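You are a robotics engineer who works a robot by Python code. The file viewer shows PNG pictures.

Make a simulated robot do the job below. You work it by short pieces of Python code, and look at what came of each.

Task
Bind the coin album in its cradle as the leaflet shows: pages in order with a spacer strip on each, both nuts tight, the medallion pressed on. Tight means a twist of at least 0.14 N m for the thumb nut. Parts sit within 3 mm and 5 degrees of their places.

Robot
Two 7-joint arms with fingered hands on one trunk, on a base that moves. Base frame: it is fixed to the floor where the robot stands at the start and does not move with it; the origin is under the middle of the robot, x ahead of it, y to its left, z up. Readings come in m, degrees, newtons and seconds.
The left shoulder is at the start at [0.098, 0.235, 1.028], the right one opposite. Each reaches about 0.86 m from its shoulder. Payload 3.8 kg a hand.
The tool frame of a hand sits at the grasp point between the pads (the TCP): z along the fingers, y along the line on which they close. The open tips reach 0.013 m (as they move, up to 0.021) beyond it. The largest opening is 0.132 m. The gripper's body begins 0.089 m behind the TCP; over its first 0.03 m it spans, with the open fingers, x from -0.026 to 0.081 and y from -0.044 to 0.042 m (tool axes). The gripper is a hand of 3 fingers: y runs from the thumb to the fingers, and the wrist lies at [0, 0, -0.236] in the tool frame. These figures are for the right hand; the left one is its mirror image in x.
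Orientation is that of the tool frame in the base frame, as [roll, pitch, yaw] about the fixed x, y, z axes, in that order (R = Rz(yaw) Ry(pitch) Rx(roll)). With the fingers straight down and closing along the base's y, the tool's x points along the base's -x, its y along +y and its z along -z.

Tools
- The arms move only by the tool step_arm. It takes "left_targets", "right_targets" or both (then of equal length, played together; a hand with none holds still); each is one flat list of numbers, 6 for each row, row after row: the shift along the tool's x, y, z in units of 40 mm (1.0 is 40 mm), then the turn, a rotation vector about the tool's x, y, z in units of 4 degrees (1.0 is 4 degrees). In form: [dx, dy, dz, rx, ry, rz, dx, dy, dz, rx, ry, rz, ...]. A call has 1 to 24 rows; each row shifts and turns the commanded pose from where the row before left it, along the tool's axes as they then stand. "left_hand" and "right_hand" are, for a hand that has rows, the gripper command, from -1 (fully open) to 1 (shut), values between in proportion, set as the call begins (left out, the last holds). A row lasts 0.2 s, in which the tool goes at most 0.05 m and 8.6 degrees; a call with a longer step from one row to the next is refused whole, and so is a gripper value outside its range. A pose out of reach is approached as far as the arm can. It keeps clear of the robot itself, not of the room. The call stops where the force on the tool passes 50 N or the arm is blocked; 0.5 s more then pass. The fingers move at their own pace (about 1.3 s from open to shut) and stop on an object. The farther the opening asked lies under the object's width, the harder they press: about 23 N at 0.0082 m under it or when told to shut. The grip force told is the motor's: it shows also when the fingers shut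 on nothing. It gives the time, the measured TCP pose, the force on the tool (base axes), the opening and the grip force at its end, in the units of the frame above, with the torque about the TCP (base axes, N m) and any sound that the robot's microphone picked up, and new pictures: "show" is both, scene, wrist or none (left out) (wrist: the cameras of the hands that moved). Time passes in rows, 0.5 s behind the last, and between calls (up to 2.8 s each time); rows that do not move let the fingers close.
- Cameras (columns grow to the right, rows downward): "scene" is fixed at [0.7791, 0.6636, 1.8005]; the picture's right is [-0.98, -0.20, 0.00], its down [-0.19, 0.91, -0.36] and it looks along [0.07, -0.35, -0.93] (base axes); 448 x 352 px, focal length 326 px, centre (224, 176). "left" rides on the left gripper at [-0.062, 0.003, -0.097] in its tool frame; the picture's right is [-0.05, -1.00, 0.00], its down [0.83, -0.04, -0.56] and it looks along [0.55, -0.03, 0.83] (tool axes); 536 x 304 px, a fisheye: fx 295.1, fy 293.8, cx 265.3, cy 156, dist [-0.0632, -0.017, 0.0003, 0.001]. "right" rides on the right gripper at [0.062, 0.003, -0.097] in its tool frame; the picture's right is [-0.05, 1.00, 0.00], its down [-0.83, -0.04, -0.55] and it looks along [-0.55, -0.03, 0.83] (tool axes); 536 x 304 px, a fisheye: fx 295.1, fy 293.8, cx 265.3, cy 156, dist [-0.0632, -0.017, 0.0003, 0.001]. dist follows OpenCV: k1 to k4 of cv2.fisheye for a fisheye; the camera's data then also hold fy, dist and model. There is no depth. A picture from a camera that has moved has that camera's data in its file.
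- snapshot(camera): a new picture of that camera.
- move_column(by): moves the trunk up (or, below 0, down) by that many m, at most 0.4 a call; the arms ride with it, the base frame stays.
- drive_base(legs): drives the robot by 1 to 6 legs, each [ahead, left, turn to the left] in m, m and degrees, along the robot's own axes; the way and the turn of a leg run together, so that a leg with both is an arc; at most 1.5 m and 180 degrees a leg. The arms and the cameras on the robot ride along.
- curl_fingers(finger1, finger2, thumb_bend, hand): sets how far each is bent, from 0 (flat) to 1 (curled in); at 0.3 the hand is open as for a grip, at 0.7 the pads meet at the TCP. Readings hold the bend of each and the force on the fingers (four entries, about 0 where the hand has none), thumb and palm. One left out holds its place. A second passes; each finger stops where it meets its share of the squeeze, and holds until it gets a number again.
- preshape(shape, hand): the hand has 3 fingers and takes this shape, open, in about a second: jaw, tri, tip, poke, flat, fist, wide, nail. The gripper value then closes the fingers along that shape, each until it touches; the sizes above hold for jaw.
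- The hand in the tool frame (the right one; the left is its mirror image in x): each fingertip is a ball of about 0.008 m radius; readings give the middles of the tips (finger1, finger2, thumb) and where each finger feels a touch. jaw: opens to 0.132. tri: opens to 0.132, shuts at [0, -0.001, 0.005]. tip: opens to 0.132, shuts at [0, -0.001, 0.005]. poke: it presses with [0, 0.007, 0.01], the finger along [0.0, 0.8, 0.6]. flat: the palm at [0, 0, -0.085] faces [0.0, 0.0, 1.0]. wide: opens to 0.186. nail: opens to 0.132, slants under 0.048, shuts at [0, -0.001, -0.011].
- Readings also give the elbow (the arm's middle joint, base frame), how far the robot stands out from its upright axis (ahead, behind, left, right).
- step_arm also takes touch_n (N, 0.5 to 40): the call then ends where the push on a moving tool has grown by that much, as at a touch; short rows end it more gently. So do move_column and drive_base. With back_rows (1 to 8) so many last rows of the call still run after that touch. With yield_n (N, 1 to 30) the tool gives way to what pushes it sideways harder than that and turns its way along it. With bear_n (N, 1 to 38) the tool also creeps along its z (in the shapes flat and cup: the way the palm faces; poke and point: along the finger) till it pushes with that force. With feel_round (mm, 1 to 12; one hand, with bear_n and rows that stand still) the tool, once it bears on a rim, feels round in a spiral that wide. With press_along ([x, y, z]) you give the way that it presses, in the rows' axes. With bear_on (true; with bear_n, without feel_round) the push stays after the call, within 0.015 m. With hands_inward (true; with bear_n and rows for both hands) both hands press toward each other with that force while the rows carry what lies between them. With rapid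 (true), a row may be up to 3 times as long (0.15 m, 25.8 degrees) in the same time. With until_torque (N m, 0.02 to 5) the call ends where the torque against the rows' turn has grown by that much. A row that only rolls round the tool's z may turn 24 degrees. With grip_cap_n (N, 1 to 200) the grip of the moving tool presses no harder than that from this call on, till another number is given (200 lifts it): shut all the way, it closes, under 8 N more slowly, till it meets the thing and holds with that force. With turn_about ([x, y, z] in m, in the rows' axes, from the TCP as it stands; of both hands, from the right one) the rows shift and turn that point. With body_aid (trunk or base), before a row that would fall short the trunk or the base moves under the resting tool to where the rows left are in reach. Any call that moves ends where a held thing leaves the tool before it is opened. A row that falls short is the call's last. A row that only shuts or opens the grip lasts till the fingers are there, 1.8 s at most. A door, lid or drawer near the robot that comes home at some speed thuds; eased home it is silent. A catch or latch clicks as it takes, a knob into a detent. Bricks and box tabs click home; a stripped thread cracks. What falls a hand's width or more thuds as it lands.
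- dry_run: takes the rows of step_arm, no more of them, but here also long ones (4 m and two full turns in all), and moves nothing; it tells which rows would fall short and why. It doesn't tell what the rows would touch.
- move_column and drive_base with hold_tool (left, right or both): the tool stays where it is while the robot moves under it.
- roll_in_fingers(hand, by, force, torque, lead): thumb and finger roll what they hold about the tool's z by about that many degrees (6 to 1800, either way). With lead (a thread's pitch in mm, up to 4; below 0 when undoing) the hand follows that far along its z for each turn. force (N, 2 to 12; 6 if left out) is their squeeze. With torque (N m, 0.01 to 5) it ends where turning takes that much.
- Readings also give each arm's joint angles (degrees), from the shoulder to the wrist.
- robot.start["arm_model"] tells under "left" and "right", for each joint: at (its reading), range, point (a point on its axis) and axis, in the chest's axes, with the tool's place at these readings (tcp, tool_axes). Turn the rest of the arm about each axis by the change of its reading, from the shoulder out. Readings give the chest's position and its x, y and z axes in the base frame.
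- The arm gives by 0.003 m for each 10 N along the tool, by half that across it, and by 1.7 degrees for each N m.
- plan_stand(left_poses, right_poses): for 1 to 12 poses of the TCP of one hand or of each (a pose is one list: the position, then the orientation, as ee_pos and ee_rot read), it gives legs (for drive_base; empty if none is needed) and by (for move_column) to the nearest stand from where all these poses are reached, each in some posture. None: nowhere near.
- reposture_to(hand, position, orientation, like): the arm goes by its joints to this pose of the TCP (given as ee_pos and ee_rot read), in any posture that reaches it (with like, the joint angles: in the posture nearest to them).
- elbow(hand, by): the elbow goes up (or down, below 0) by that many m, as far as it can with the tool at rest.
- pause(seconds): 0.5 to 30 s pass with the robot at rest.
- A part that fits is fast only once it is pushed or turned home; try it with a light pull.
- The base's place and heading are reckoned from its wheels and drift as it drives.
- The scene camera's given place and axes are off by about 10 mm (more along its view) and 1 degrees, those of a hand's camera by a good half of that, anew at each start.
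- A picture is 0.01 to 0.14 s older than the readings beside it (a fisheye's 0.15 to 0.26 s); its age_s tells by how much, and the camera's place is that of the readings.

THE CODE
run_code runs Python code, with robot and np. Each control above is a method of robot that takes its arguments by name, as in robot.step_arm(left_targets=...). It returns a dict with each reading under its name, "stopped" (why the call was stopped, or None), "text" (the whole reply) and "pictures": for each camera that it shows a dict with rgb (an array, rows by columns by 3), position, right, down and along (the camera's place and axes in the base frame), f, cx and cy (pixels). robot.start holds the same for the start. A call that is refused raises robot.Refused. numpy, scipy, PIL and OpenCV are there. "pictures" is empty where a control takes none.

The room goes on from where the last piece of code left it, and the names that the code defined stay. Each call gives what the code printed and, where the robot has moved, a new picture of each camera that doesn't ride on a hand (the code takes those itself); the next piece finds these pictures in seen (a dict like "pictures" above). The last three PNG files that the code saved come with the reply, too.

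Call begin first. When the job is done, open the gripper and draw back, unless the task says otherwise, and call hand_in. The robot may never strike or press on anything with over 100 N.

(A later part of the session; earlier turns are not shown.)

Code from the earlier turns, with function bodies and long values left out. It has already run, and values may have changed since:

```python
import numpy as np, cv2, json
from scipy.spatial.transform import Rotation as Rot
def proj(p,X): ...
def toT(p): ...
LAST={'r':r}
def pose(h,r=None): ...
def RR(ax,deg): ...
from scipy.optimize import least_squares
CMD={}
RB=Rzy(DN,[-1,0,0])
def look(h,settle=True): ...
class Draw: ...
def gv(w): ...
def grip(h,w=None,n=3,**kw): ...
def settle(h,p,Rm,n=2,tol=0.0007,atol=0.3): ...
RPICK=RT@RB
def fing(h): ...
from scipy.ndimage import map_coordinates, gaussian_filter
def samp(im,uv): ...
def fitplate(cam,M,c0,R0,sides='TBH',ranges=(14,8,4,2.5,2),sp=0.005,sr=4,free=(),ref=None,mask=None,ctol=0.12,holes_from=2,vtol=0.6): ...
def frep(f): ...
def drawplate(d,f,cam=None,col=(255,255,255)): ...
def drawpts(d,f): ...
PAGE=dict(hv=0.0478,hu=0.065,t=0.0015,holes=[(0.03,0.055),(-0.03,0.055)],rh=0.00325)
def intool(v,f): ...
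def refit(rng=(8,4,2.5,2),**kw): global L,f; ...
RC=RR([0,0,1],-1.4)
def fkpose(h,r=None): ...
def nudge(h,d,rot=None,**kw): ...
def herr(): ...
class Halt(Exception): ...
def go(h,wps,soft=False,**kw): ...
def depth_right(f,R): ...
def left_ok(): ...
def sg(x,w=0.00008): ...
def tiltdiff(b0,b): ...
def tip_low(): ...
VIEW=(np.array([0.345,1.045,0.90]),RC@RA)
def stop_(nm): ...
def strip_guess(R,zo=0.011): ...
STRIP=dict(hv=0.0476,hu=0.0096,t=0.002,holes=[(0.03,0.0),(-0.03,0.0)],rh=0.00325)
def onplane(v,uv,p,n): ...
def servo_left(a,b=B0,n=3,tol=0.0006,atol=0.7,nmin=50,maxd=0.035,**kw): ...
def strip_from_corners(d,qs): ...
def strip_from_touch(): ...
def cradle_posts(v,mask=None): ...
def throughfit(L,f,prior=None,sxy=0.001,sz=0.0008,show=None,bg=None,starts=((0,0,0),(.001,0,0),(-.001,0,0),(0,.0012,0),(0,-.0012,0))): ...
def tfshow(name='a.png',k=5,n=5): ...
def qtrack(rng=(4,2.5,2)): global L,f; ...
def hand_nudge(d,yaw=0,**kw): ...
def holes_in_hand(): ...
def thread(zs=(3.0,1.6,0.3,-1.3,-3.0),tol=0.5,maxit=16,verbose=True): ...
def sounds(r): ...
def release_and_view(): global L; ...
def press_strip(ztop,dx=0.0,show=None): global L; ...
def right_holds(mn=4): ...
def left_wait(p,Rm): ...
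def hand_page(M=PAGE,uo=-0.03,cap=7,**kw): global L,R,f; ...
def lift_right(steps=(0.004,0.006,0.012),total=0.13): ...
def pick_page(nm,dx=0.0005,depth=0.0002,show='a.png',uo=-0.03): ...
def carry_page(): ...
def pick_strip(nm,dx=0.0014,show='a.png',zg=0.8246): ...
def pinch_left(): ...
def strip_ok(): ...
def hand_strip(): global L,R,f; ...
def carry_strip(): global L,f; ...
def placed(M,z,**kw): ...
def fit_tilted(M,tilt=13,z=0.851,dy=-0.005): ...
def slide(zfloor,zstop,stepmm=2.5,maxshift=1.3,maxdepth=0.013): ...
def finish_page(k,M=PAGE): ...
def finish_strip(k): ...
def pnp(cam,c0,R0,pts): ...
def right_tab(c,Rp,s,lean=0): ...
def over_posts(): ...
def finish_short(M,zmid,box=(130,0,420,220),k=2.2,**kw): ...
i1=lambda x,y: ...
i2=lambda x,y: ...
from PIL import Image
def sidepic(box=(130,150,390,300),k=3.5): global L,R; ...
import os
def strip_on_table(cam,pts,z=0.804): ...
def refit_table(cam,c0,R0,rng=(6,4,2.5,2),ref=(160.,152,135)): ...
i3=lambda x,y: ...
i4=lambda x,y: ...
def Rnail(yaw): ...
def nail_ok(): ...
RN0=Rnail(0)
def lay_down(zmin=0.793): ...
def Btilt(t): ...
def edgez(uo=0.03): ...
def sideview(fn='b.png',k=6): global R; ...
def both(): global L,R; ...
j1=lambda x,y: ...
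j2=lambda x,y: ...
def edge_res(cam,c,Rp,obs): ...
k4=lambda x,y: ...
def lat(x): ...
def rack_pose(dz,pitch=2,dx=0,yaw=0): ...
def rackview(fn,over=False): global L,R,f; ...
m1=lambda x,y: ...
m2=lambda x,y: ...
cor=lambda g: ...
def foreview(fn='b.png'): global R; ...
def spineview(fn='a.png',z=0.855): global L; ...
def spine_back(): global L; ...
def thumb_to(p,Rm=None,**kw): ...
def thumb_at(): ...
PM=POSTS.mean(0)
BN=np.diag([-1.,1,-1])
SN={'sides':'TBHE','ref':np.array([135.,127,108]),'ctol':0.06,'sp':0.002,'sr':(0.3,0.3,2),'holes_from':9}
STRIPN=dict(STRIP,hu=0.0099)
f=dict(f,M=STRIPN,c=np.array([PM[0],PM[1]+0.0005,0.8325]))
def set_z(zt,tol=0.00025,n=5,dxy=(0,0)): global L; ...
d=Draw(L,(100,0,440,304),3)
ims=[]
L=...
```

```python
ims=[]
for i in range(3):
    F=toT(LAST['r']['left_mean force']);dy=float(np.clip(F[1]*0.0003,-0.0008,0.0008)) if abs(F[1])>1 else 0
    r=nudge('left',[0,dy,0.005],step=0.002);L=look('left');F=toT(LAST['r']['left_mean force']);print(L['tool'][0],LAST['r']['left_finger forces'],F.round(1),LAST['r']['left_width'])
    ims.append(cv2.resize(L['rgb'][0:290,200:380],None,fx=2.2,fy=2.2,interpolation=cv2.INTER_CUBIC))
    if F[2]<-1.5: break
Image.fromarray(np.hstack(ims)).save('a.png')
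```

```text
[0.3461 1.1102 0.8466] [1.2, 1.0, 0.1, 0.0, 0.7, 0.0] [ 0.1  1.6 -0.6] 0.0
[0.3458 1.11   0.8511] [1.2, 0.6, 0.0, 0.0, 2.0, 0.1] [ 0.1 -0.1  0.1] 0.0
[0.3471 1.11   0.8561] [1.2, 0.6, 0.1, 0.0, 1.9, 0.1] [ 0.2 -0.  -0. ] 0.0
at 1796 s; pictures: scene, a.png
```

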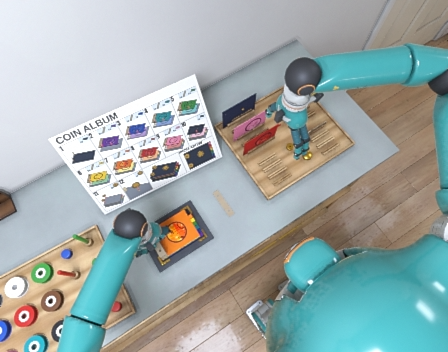

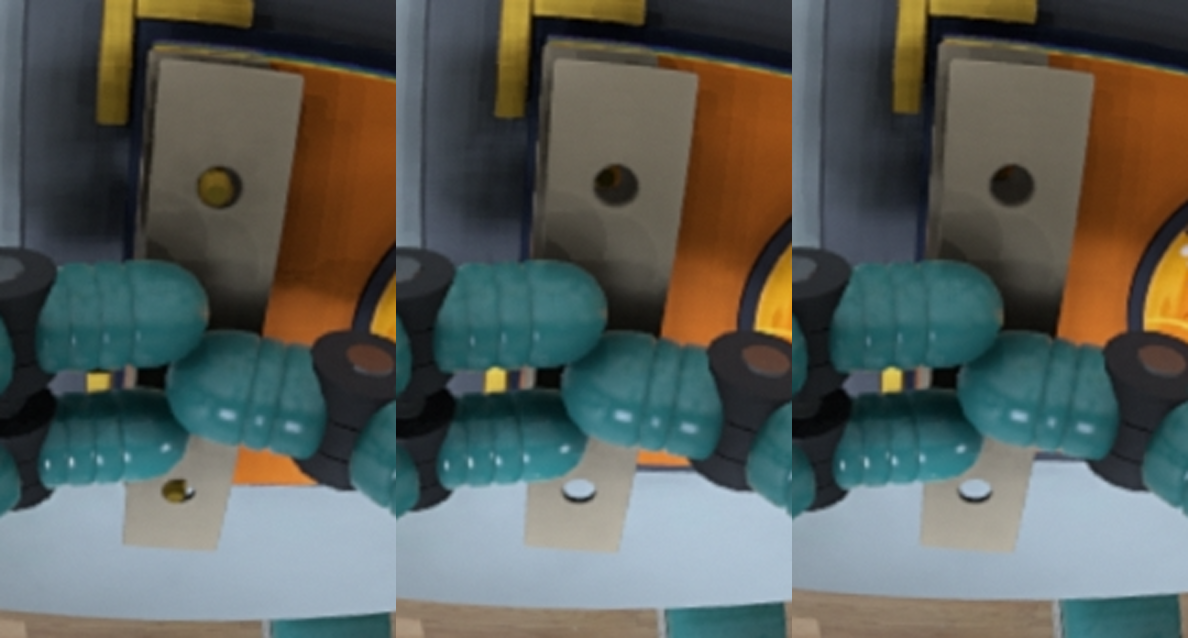

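```python
go('left',[([0.346,1.11,0.885],RN0),([0.346,0.825,0.885],RN0),([0.346,0.825,0.812],RN0)],step=0.015);L=settle('left',[0.346,0.825,0.806],RN0,n=1);fing('left')
r=go('left',[([0.346,0.825,0.793],RN0)],step=0.002,touch_n=1.5,soft=True,check=False);print(pose('left')[0]);fing('left')
ims=[]
for w in(0.012,0.02,0.034):
    grip('left',w,n=4);L=look('left');print(LAST['r']['left_finger forces'],LAST['r']['left_width'],LAST['r'].get('left_touch'));ims.append(cv2.resize(L['rgb'][0:290,180:380],None,fx=2,fy=2,interpolation=cv2.INTER_CUBIC))
Image.fromarray(np.hstack(ims)).save('a.png')
```

```text
left w 0.0 gf 3.8 ff [1.3, 1.2, 0.0, 0.1, 2.8, 0.1] tips [[-0.0118, 0.0033, -0.0109], [0.0121, 0.0031, -0.0116], [0.0, -0.0079, -0.0135]] F [-0.1  0.2  0. ]
STOPPED stopped in row 6 (left hand): the force on the tool changed by as much as was asked; the commanded pose now lies on the row's line, as far along as the tool got
[0.3467 0.8251 0.7964]
left w 0.0 gf 3.5 ff [2.6, 1.6, 0.0, 0.0, 3.6, 0.0] tips [[-0.0118, 0.0033, -0.0109], [0.0121, 0.0031, -0.0116], [0.0, -0.0077, -0.0121]] F [0.3 0.4 0.6]
[0.0, 0.0, 0.0, 0.0, 2.9, 0.0] 0.0148 [None, None, [0.0019, -0.0114, -0.0033]]
[0.0, 0.1, 0.0, 0.0, 0.0, 0.0] 0.0215 None
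[0.1, 0.0, 0.1, 0.1, 0.0, 0.1] 0.0324 None
at 1812 s; pictures: scene, a.png
```

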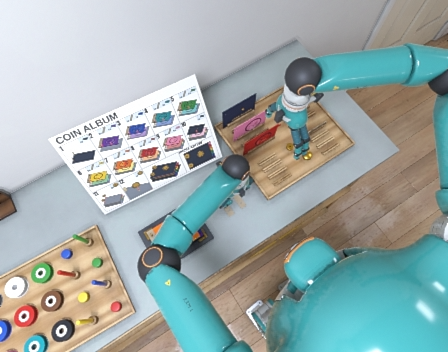

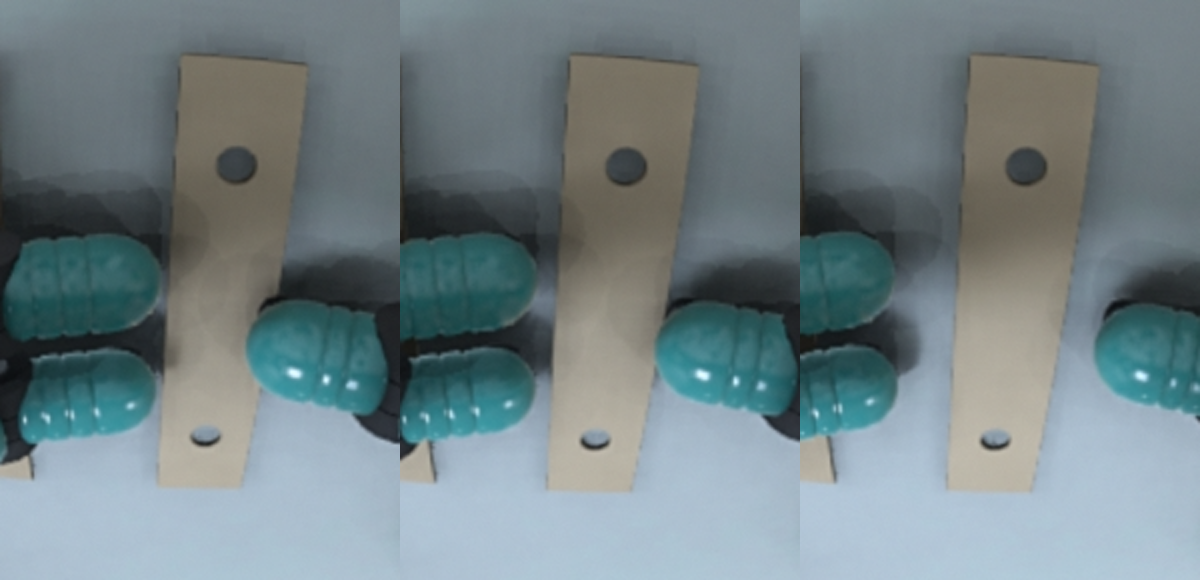

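```python
g=refit_table(L,np.array([0.346,0.823,0.801]),np.eye(3),rng=(10,6,4,2));S_B=g;print('in hand',(intool(L,g)[0]*1000).round(1))
CMD['left']=L['tool'];nudge('left',[0,0,0.012],step=0.004)
Rt=RR([1,0,0],0.6)@Rnail(-1.2)
go('left',[([0.346,0.83,0.885],RN0),([PM[0],PM[1]+0.002,0.885],Rt),([PM[0],PM[1]+0.002,0.85],Rt)],step=0.025,grip=gv(0.024));L=settle('left',[PM[0],PM[1]+0.002,0.832],Rt,n=1)
f=dict(f,M=STRIPN,c=np.array([PM[0],PM[1]+0.0005,0.8300]),R=RC);refit(**SN);frep(f);a,b=intool(L,f);print((a*1000).round(1),np.degrees(Rot.from_matrix(BN.T@b).as_rotvec()).round(1))
nudge('left',[0,a[1]+0.0015,0.8262-L['tool'][0][2]],step=0.002,touch_n=1.5,soft=True);L=look('left');print(L['tool'][0],LAST['r']['left_finger forces'])
for i in range(6):
    ff=LAST['r']['left_finger forces']
    if max(ff[0],ff[1],ff[4])>=0.3: break
    nudge('left',[0,0,-0.0006],step=0.001);L=look('left');print(L['tool'][0],LAST['r']['left_finger forces'],LAST['r'].get('left_touch'))
print(L['tips'],L['tool'][1].round(4));d=Draw(L,(100,0,440,304),3);d.save('a.png')
```

```text
fit d(mm) [-0.2  0.5  1.3] deg [-0.  -0.6  0.4] extra [] inl 116 / 128 [12, 17] rms 0.31 sd [0.  0.  0.1] [0.3 0.1 0. ]
centre [0.3458 0.8235 0.8023] yaw 0.4
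in hand [ 0.3 -2.  -4. ]
pose error [-0.001   0.0009 -0.0031] 0.5807390366085918
fit d(mm) [-0.2  0.6  1.6] deg [-0.3 -0.2  0.7] extra [] inl 78 / 85 [0, 0] rms 0.24 sd [0.1 0.  0.1] [0.3 0.1 0. ]
[ 1.6 -0.5  1.5] [-0.8  0.   0.6]
[0.3471 1.108  0.8257] [0.0, 0.0, 0.0, 0.0, 0.8, 0.0]
[[-0.0122  0.0202 -0.0098]
 [ 0.0125  0.0206 -0.0101]
 [ 0.0002 -0.0207 -0.0125]] [[-0.9998  0.0213  0.0035]
 [ 0.0213  0.9997  0.0085]
 [-0.0033  0.0086 -1.    ]]
at 1821 s; pictures: scene, a.png
```

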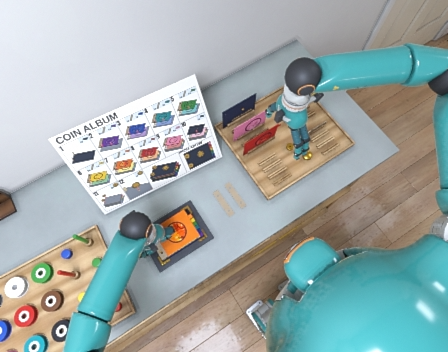

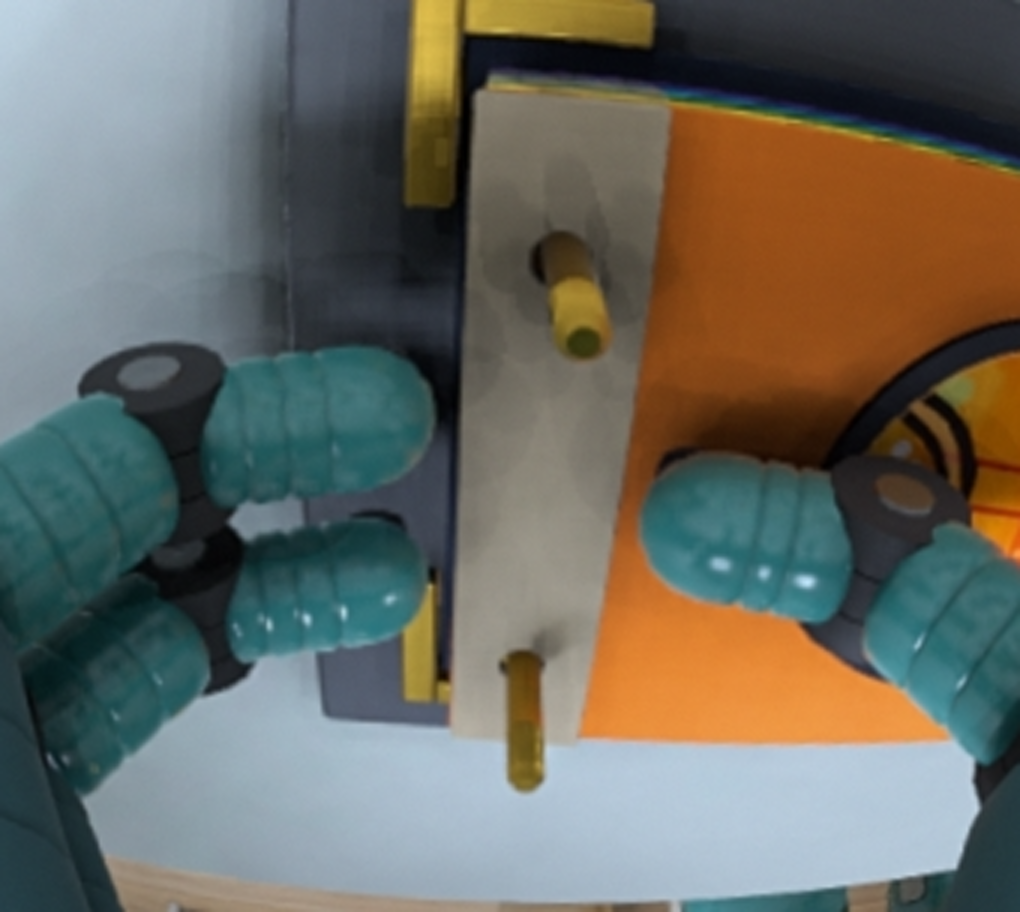

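```python
nudge('left',[-0.0007,0.0012,-0.001],step=0.001);L=look('left');print(L['tool'][0],LAST['r']['left_finger forces'])
r=grip('left',0.008,n=7,grip_cap_n=4.5);L=look('left');print(L['tool'][0],LAST['r'].get('left_touch'));fing('left')
d=Draw(L,(100,0,440,304),3);d.save('a.png')
```

```text
[0.346  1.1095 0.8256] [0.1, 0.0, 0.1, 0.0, 0.1, 0.1]
[0.346  1.1095 0.8256] [[-0.0105, 0.0089, -0.0041], [0.0115, 0.0091, -0.0039], [0.0003, -0.0123, -0.0043]]
left w 0.0141 gf 4.7 ff [1.9, 1.7, 0.0, 0.1, 3.8, 0.1] tips [[-0.0118, 0.0145, -0.0111], [0.0116, 0.0144, -0.0109], [-0.0005, -0.0175, -0.0113]] F [-0.3 -0.   1.1]
at 1824 s; pictures: scene, a.png
```

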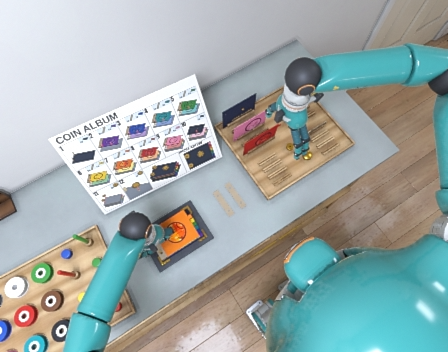

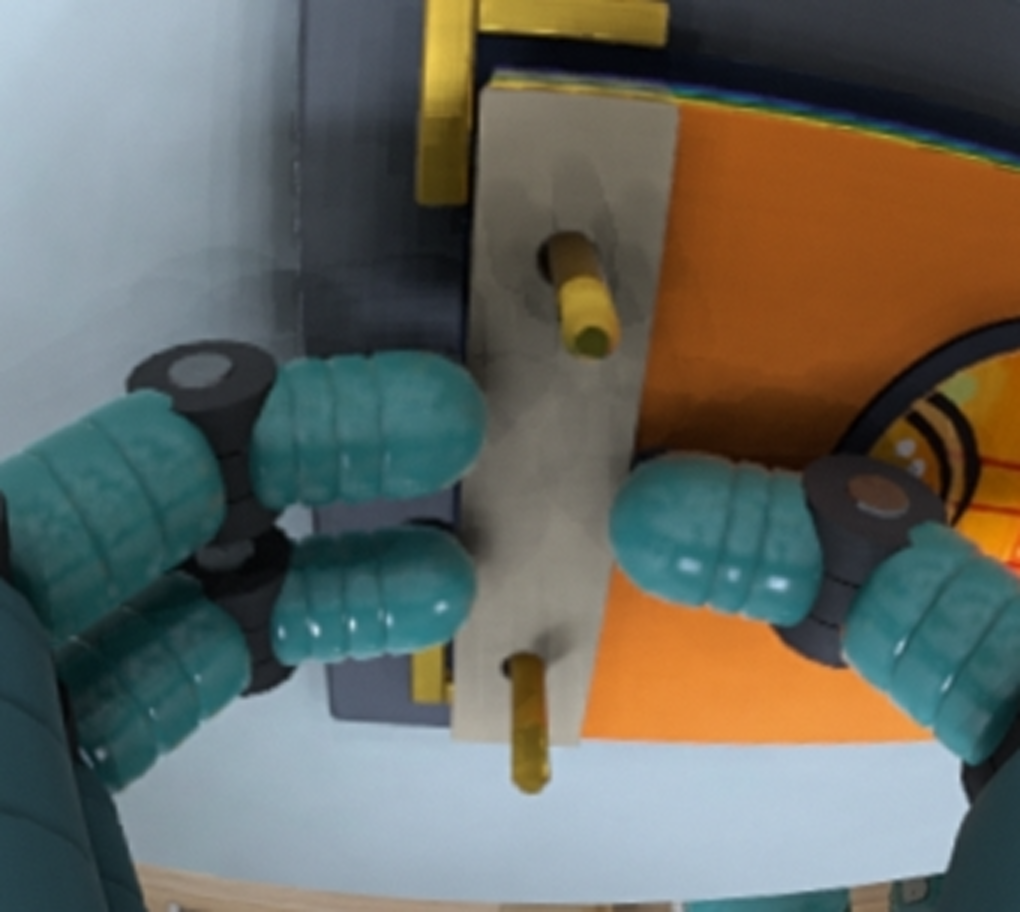

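```python
def lift_off(n=6,dz=0.005,pics=(0,2,5)):
    global L
    ims=[]
    for i in range(n):
        ff=LAST['r']['left_finger forces'];imb=ff[0]+ff[1]-ff[4];dy=float(np.clip(imb*0.0003,-0.0006,0.0006)) if abs(imb)>0.8 else 0
        r=nudge('left',[0,dy,dz if i else 0.003],step=0.002);L=look('left');F=toT(LAST['r']['left_mean force']);print(L['tool'][0],LAST['r']['left_finger forces'],F.round(1),LAST['r']['left_width'])
        if i in pics: ims.append(cv2.resize(L['rgb'][0:290,200:380],None,fx=2.2,fy=2.2,interpolation=cv2.INTER_CUBIC))
        if F[2]<-1.5 or not nail_ok(): print('halt');break
    ims.append(cv2.resize(L['rgb'][0:290,200:380],None,fx=2.2,fy=2.2,interpolation=cv2.INTER_CUBIC));Image.fromarray(np.hstack(ims[-3:])).save('a.png')
CMD['left']=L['tool'];lift_off(7,pics=(0,3))
```

```text
[0.3458 1.1096 0.8282] [1.7, 1.8, 0.0, 0.0, 3.5, 0.0] [ 0.1 -0.4 -0. ] 0.014
[0.3459 1.1089 0.8343] [1.7, 1.7, 0.0, 0.0, 3.5, 0.0] [ 0.1  0.1 -0. ] 0.014
[0.3458 1.1091 0.8396] [1.7, 1.8, 0.0, 0.0, 3.5, 0.0] [ 0.4  0.  -0.1] 0.014
[0.3468 1.1091 0.8434] [2.2, 2.1, 0.0, 0.0, 4.5, 0.0] [ 0.3 -0.3 -0.1] 0.0131
[0.3464 1.1091 0.8483] [2.3, 2.1, 0.0, 0.1, 4.4, 0.0] [ 0.1  0.1 -0.2] 0.0131
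[0.3475 1.1106 0.8529] [2.3, 2.1, 0.0, 0.0, 4.4, 0.0] [-0.3 -0.2 -0.2] 0.0131
[0.3465 1.1093 0.86  ] [2.3, 1.7, 0.0, 0.1, 4.0, 0.0] [-0.1  0.2 -0.2] 0.0126
at 1834 s; pictures: scene, a.png
```

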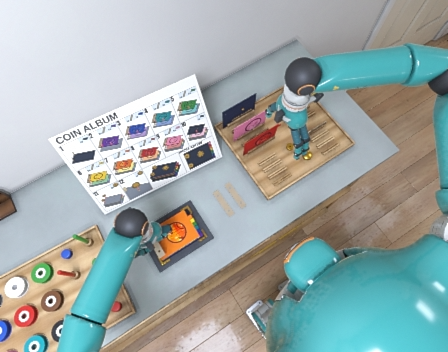

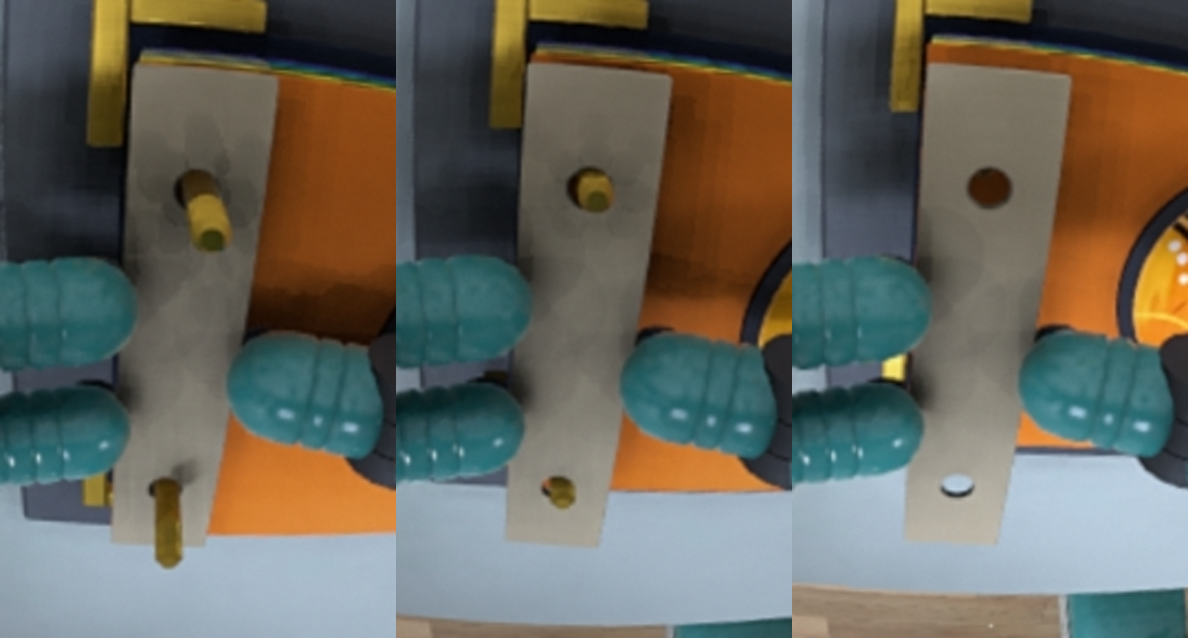

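```python
P,Rm=L['tool'];SNH={'sides':'TBHE','ref':np.array([135.,127,108]),'ctol':0.06,'sp':np.array([0.002,0.002,0.001]),'sr':(0.5,1.5,2),'holes_from':1}
STRIPH=dict(STRIP,hu=0.0098,kw=SNH)
f=fitplate(L,STRIPH,P+Rm@[0,-0.002,-0.004],Rm@BN,ranges=(6,4,2.5,2),**SNH);frep(f);a,b=intool(L,f);print((a*1000).round(1),np.degrees(Rot.from_matrix(BN.T@b).as_rotvec()).round(2),(herr()*1000).round(1))
NREF=dict(a=a,b=b,p=np.array([0.3464,1.1091,0.8483]),R=Rm);d=Draw(L,(200,0,380,290),3);drawplate(d,f);drawpts(d,f);d.save('b.png')
go('left',[([0.346,1.11,0.885],RN0),([0.346,0.907,0.885],RN0),([0.346,0.907,0.83],RN0)],step=0.015);L=settle('left',[0.346,0.907,0.808],RN0,n=1);fing('left')
lay_down();L=look('left');Draw(L,(0,0,536,304),2).save('c.png')
go('left',[([0.346,0.92,0.90],RN0),([0.345,1.045,0.90],RN0),VIEW],step=0.03,grip=gv(0.062));L=look('left');f=placed(PAGE,0.8285,sides='TBHE');d=Draw(L,(130,0,420,220),3.5);drawplate(d,f);d.save('a.png')
```

```text
fit d(mm) [-0.6  1.1  0.8] deg [-0.4 -0.9  0.2] extra [] inl 99 / 109 [15, 18] rms 0.30 sd [0.  0.  0.1] [0.4 0.1 0. ]
[ 0.6 -0.9 -4.8] [-0.43 -0.92  0.18] [[-0.4  2.2 12.9]
 [-0.3  1.9 11.8]]
left w 0.012 gf 4.7 ff [2.1, 1.7, 0.0, 0.0, 4.0, 0.0] tips [[-0.0124, 0.0142, -0.0105], [0.0121, 0.0139, -0.0095], [-0.0005, -0.0175, -0.0113]] F [-0.3 -0.  -0.3]
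STOPPED stopped in row 7 (left hand): the force on the tool changed by as much as was asked; the commanded pose now lies on the row's line, as far along as the tool got
touch at [0.346  0.9051 0.7984]
placed: holes [[-1.5, 1.1], [-1.5, 0.9]] z [0.8288 0.8286] z if on posts [0.8303 0.8299] rot [-0.2 -0.2  0.2] inl 138 / 140
at 1852 s; pictures: scene, b.png, c.png, a.png
```

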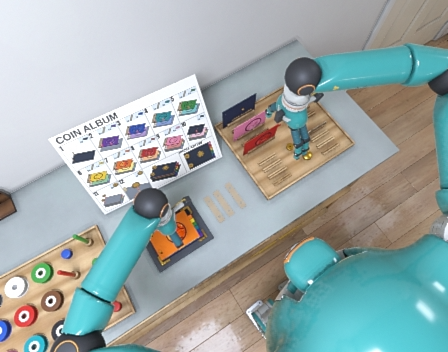

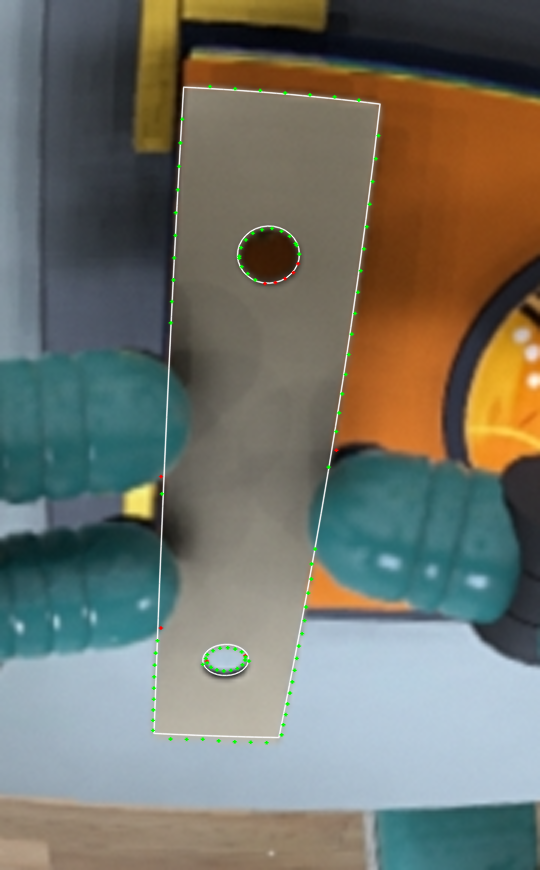

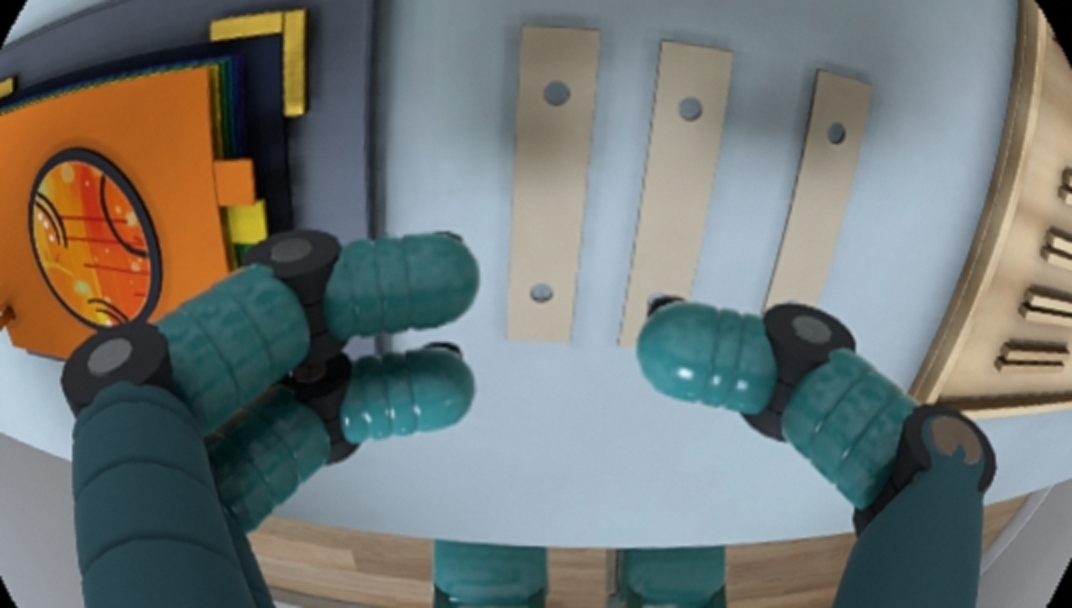

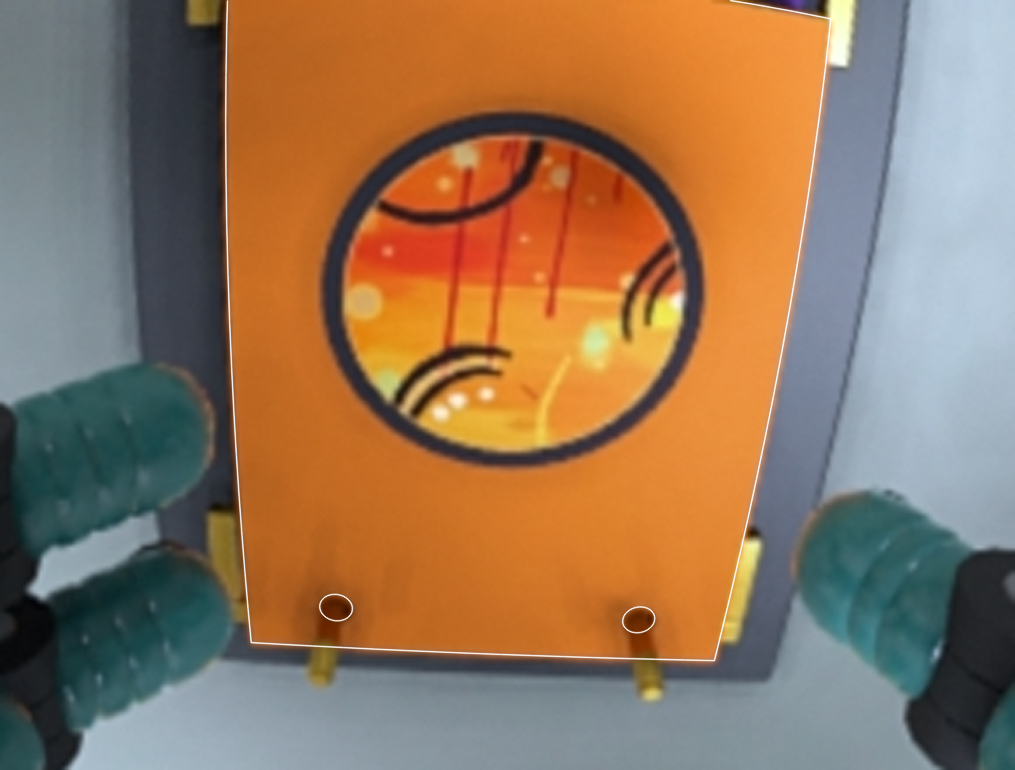

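```python
im=gaussian_filter(L['rgb'].astype(float),(0.5,0.5,0));c0=f['c']-0.007*f['R'][:,1]+0.00075*f['R'][:,2];pts=[]
for th in np.arange(0,2*np.pi,0.1):
    rr=np.arange(0.024,0.038,0.0001);X=c0+0.001*f['R'][:,2]+rr[:,None]*(np.cos(th)*f['R'][:,0]+np.sin(th)*f['R'][:,1]);v=samp(im,proj(L,X))[:,0];j=np.argmax(np.gradient(gaussian_filter(v,3))*(rr>0.0275));pts.append(rr[j]*np.array([np.cos(th),np.sin(th)]))
pts=np.array(pts);s=least_squares(lambda x:np.linalg.norm(pts-x[:2],axis=1)-x[2],[0,0,0.03],loss='soft_l1',f_scale=0.0003);print('ring centre v,u',s.x[0],s.x[1]-0.007,'r',s.x[2],s.fun.std())
go('left',[([0.33,0.97,0.97],VIEW[1])])
go('right',[([0.33,0.74,1.0],RR([1,0,0],20)@RB),([0.33,0.87,0.95],RR([1,0,0],48)@RB)],grip=gv(0.125))
ims=[]
for w in(0.062,0.056,0.050,0.044):
    r=grip('left',w,n=4);print(r['left_width'],r['left_fingertips']);ims.append(sidepic((170,180,350,260),5.5))
Image.fromarray(np.vstack(ims[:2])).save('a.png');Image.fromarray(np.vstack(ims[2:])).save('b.png');os.remove('t.png')
```

```text
ring centre v,u -6.957891249157966e-05 -0.010717143049282854 r 0.03173532341390215 8.595848839220849e-05
0.062 [[-0.0123, 0.0384, -0.0007], [0.0121, 0.0387, -0.0014], [-0.0001, -0.0396, -0.0019]]
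0.0559 [[-0.0121, 0.0363, -0.006], [0.0112, 0.0363, -0.0057], [-0.0006, -0.0368, -0.0051]]
0.0503 [[-0.0124, 0.0331, -0.0095], [0.012, 0.0326, -0.0081], [0.0004, -0.0342, -0.0114]]
0.0424 [[-0.0122, 0.0302, -0.0107], [0.0119, 0.03, -0.011], [0.0001, -0.0314, -0.012]]
at 1863 s; pictures: scene, a.png, b.png
```

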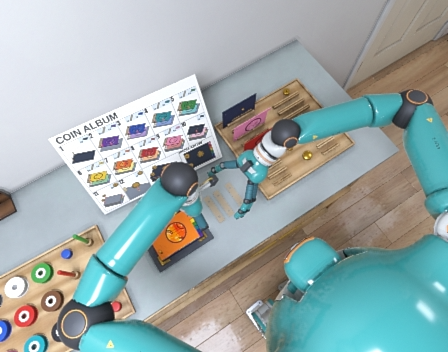

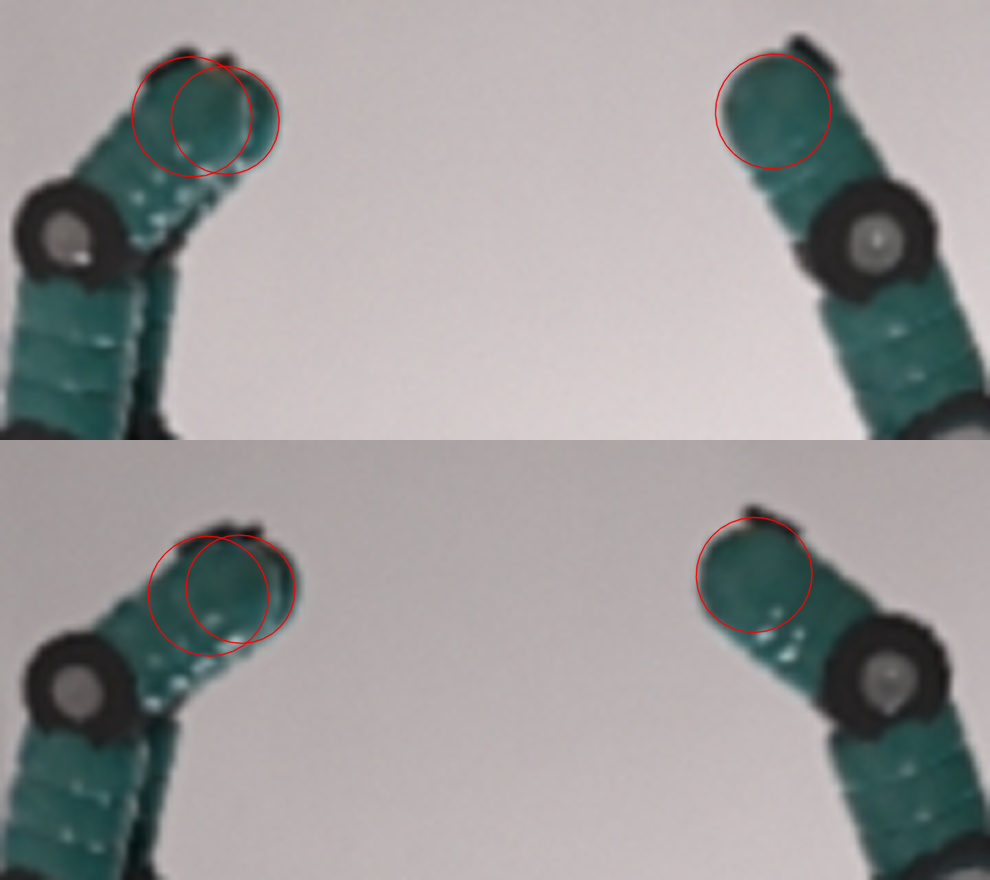

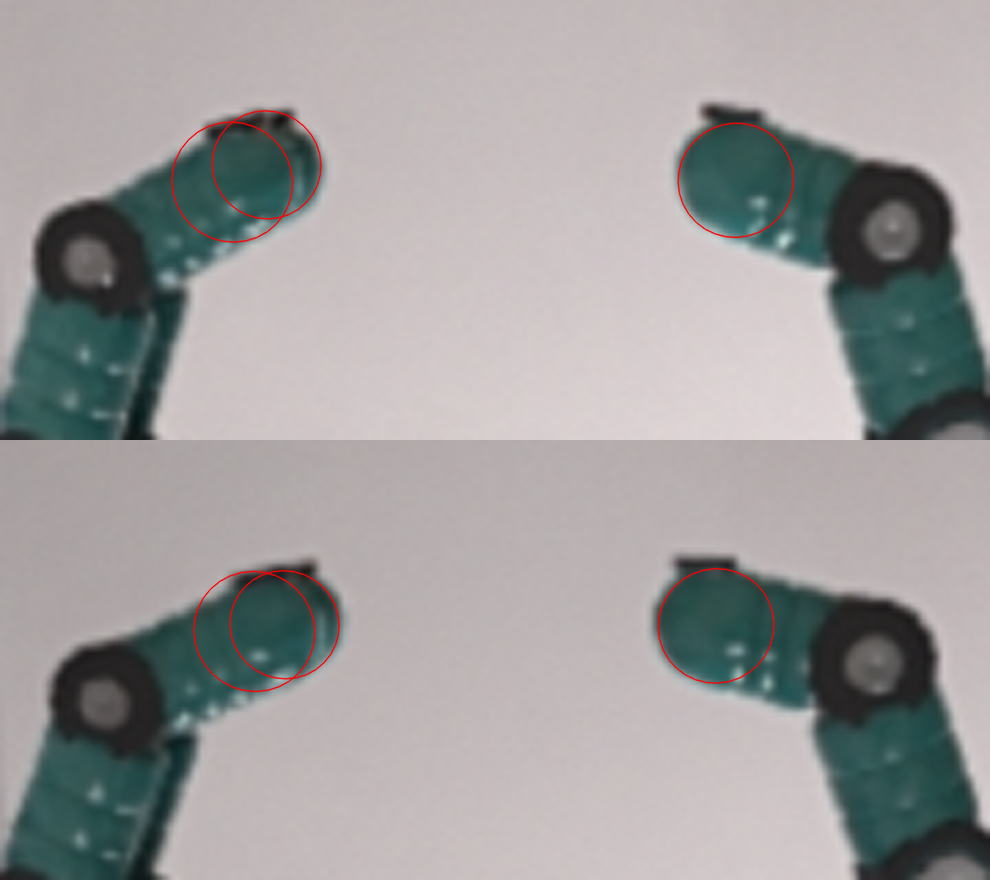

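```python
go('right',[([0.33,0.74,1.0],RR([1,0,0],20)@RB),([0.36,0.62,1.03],RPICK)],grip=gv(0.03))
grip('left',0.060,n=3);grip('left',0.054,n=3);print(LAST['r']['left_width'],LAST['r']['left_fingertips'])
RINGU=-0.0107;rc=f['c']+RINGU*f['R'][:,1];yawp=np.degrees(np.arctan2(f['R'][1,0],f['R'][0,0]));print(rc,yawp)
go('left',[([rc[0],rc[1],0.93],Rnail(yawp)),([rc[0],rc[1]+0.001,0.865],Rnail(yawp))],step=0.025)
PK={'sides':'TBHE','sp':np.array([0.002,0.002,0.0005]),'sr':(0.4,0.4,2),'holes_from':9}
refit(**PK);frep(f)
def ring_in_hand(): a,b=intool(L,f);return a+RINGU*b[:,1],np.degrees(Rot.from_matrix(BN.T@b).as_rotvec())
print(ring_in_hand())
servo_left(np.array([0,-0.001-RINGU,0.011]),BN,n=3,nmin=70,tol=0.0005,atol=0.5,**PK);print(ring_in_hand(),L['tool'][0])
d=Draw(L,(0,0,536,304),2);drawplate(d,f);drawpts(d,f);d.circ(f['c']+RINGU*f['R'][:,1]+0.002*f['R'][:,2],0.0317,f['R'][:,2],(0,255,255));d.save('a.png')
```

```text
pose error [-0.0041 -0.0015 -0.0006] 0.3162277298936294
0.0545 [[-0.0119, 0.0344, -0.0072], [0.0116, 0.0345, -0.007], [0.0002, -0.0368, -0.0071]]
[0.3433 1.0416 0.8289] -1.2331532668842473
pose error [ 0.0022  0.0005 -0.0021] 0.4136132836353024
fit d(mm) [1.5 1.2 0.6] deg [ 0.2  0.7 -0.3] extra [] inl 128 / 131 [0, 0] rms 0.26 sd [0.  0.1 0.1] [0.1 0.1 0. ]
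(array([ 0.0009, -0.0006,  0.0334]), array([ 0.3922,  0.6437, -0.3552]))
servo: in hand [-0.6  9.4 11.7] [ 0.2 -0.  -0.4] inl 132 [0, 0] rms 0.21
(array([-0.0006, -0.0013,  0.0118]), array([ 0.2476, -0.0003, -0.3976])) [0.3442 1.0453 0.8406]
at 1876 s; pictures: scene, a.png
```

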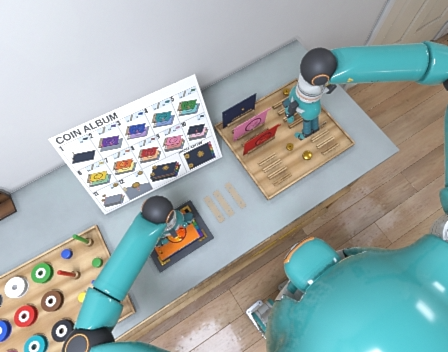

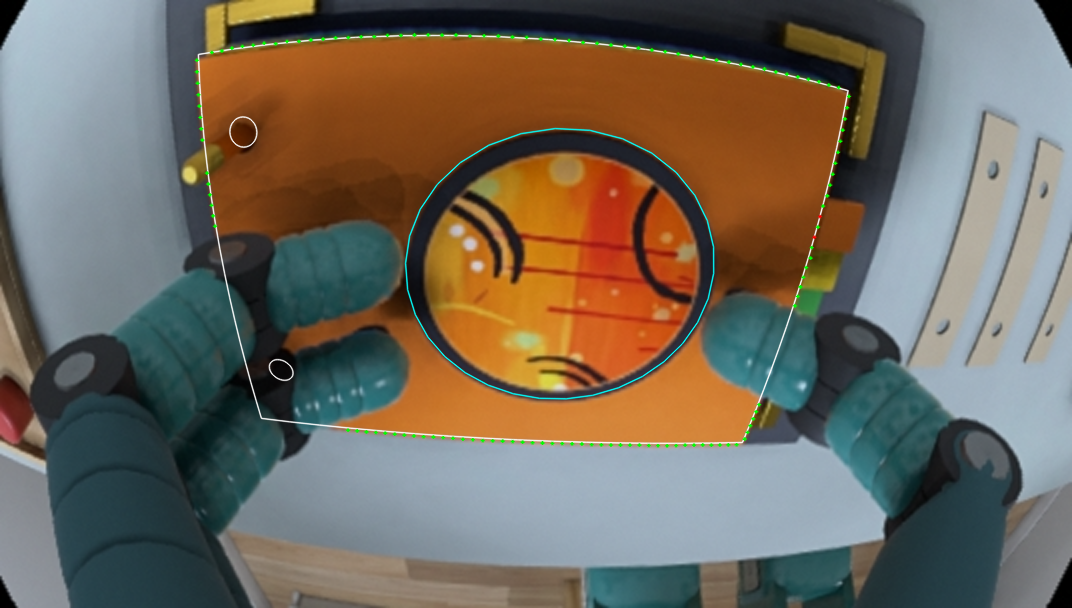

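```python
CMD['left']=L['tool'];nudge('left',[0,0,-0.005],step=0.002,touch_n=2,soft=True);L=look('left');print(L['tool'][0],LAST['r']['left_finger forces'])
for i in range(8):
    ff=LAST['r']['left_finger forces']
    if ff[0]+ff[1]+ff[4]>=1.6: break
    nudge('left',[0,0,-0.0008],step=0.001);L=look('left');print(L['tool'][0],LAST['r']['left_finger forces'],LAST['r'].get('left_touch'))
refit((4,2.5,2),**PK);print(ring_in_hand(),L['tips']);d=Draw(L,(130,50,430,250),3.5);d.save('a.png')
```

```text
[0.3438 1.0439 0.8356] [0.1, 0.0, 0.0, 0.0, 0.0, 0.0]
[0.3435 1.0446 0.8344] [0.0, 0.0, 0.0, 0.0, 0.0, 0.2] None
[0.3436 1.0446 0.8345] [0.0, 0.0, 0.0, 0.0, 0.1, 0.0] None
[0.3439 1.0434 0.8329] [0.0, 0.1, 0.0, 0.0, 0.1, 0.1] None
[0.344  1.0435 0.833 ] [0.0, 0.0, 0.0, 0.1, 0.1, 0.1] None
[0.3435 1.0429 0.833 ] [0.1, 0.0, 0.0, 0.0, 0.5, 0.0] [None, None, [0.0008, -0.0334, 0.0018]]
[0.3438 1.0425 0.8326] [0.1, 0.0, 0.0, 0.0, 2.3, 0.0] [None, None, [-0.0006, -0.0329, 0.0028]]
(array([-0.0004, -0.0002,  0.003 ]), array([ 0.5533, -0.1763, -0.3663])) [[-0.0122  0.0347 -0.0068]
 [ 0.0122  0.0348 -0.0071]
 [ 0.0002 -0.0363 -0.0071]]
at 1883 s; pictures: scene, a.png
```

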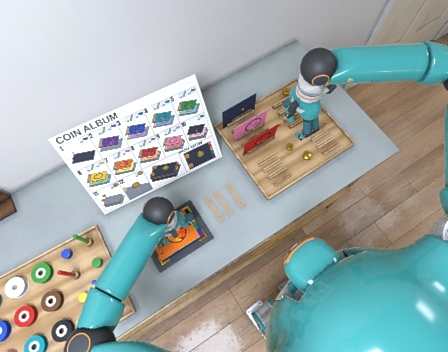

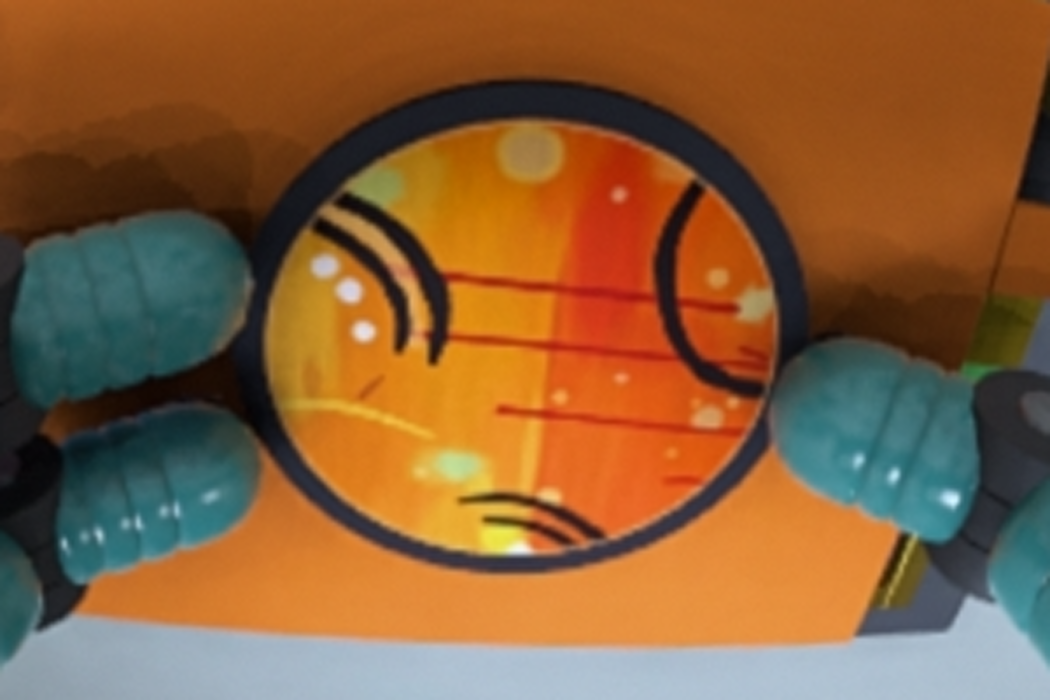

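```python
def tilt_about(pt,ax,deg,d=(0,0,0),**kw):
    p,Rm=CMD['left'];Rr=RR(ax,deg);return go('left',[(pt+Rr@(p-pt)+np.array(d),Rr@Rm)],check=False,step=0.002,**kw)
for i in range(3):
    P,Rm=L['tool'];tilt_about(P+Rm@[0,-0.033,0.002],[1,0,0],-0.5);L=look('left');ff=LAST['r']['left_finger forces'];print(L['tool'][0],ff,LAST['r'].get('left_touch'))
    if ff[0]+ff[1]>0.6: break
r=grip('left',0.042,n=5,grip_cap_n=5);L=look('left');print(L['tool'][0],LAST['r'].get('left_touch'));fing('left');refit((4,2.5,2),**PK);print(ring_in_hand())
d=Draw(L,(130,50,430,250),3.5);d.save('a.png')
```

```text
[0.3433 1.0432 0.8315] [0.5, 0.4, 0.0, 0.1, 1.9, 0.0] [[-0.0115, 0.0326, 0.002], [0.0085, 0.0326, 0.0021], [-0.0013, -0.0329, 0.0011]]
[0.3428 1.0387 0.8312] [None, None, [0.0, -0.0279, -0.0034]]
left w 0.045 gf 4.6 ff [0.1, 0.0, 0.1, 0.1, 5.3, 0.0] tips [[-0.0115, 0.028, -0.0117], [0.012, 0.0278, -0.012], [0.0005, -0.0347, -0.0109]] F [ 0.4 -5.3  0. ]
(array([-0.001 ,  0.0041, -0.0005]), array([-1.6543,  0.063 , -0.2356]))
at 1887 s; pictures: scene, a.png
```

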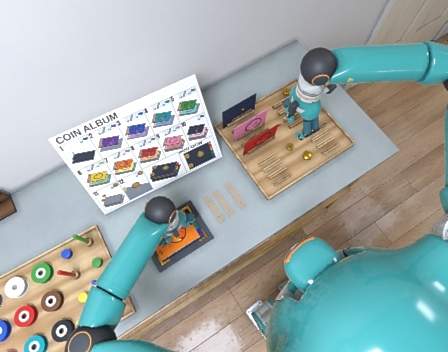

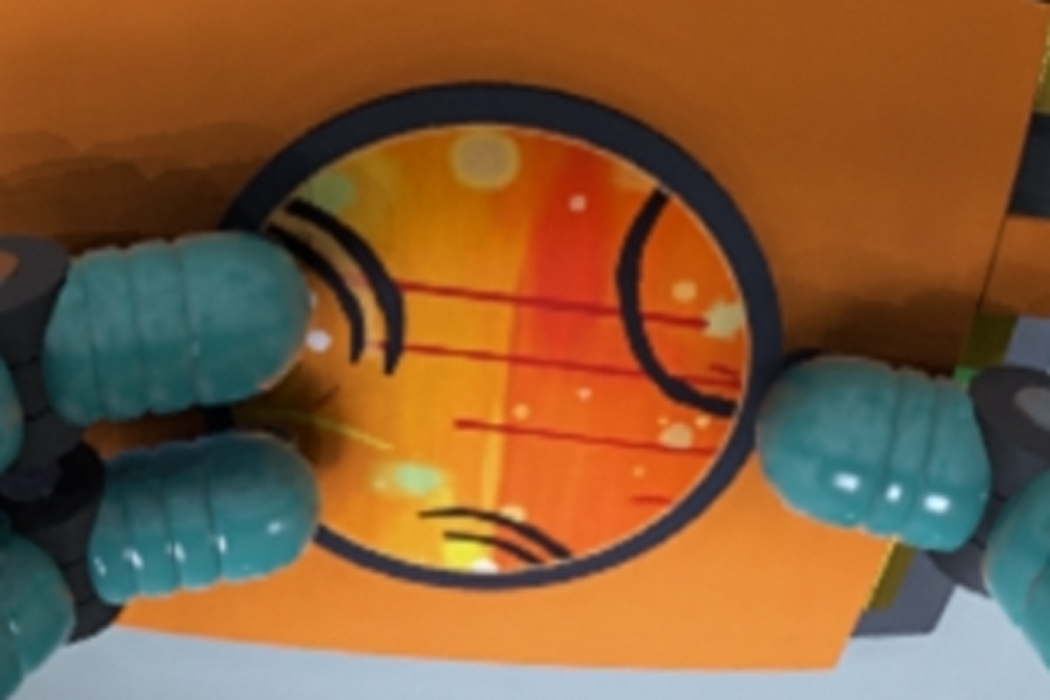

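```python
CMD['left']=L['tool'];nudge('left',[0,-0.004,0],step=0.002,grip_cap_n=2);L=look('left');fing('left');nudge('left',[0,0,0.014],step=0.004)
grip('left',0.058,n=3,grip_cap_n=10);grip('left',0.052,n=3);print(LAST['r']['left_width'],LAST['r']['left_fingertips'])
L=look('left');f=dict(f,R=RR([0,0,1],-1.2),c=np.array([f['c'][0],f['c'][1],0.829]));refit(**PK);frep(f)
BNt=RR([1,0,0],1.0)@BN
servo_left(np.array([0,-0.001-RINGU,0.008]),BNt,n=3,nmin=70,tol=0.0005,atol=0.4,**PK);print(ring_in_hand(),L['tool'][0],L['tool'][1].round(3))
d=Draw(L,(130,50,430,250),3.5);d.save('a.png')
```

```text
pose error [-0.      0.0038 -0.0006] 0.09333064710715516
left w 0.0464 gf 2.3 ff [0.0, 0.0, 0.0, 0.1, 1.8, 0.0] tips [[-0.0118, 0.0293, -0.0111], [0.0123, 0.0285, -0.0105], [0.0001, -0.0337, -0.0115]] F [ 0.6 -1.3 -0.2]
pose error [-0.0002  0.004  -0.0005] 0.17264077376171433
0.0529 [[-0.0122, 0.0325, -0.0084], [0.0117, 0.0339, -0.0075], [-0.0009, -0.0336, -0.0081]]
fit d(mm) [0.4 0.1 0.6] deg [ 0.   0.6 -0.2] extra [] inl 127 / 129 [0, 0] rms 0.26 sd [0.  0.1 0. ] [0.1 0.1 0. ]
servo: in hand [ 0.4 10.   8.9] [-0.   0.2 -0.3] inl 132 [0, 0] rms 0.18
(array([ 0.0004, -0.0007,  0.0087]), array([-1.0404,  0.1791, -0.3418])) [0.3436 1.044  0.8373] [[-1.     0.019  0.002]
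 [ 0.019  1.     0.02 ]
 [-0.001  0.02  -1.   ]]
at 1897 s; pictures: scene, a.png
```

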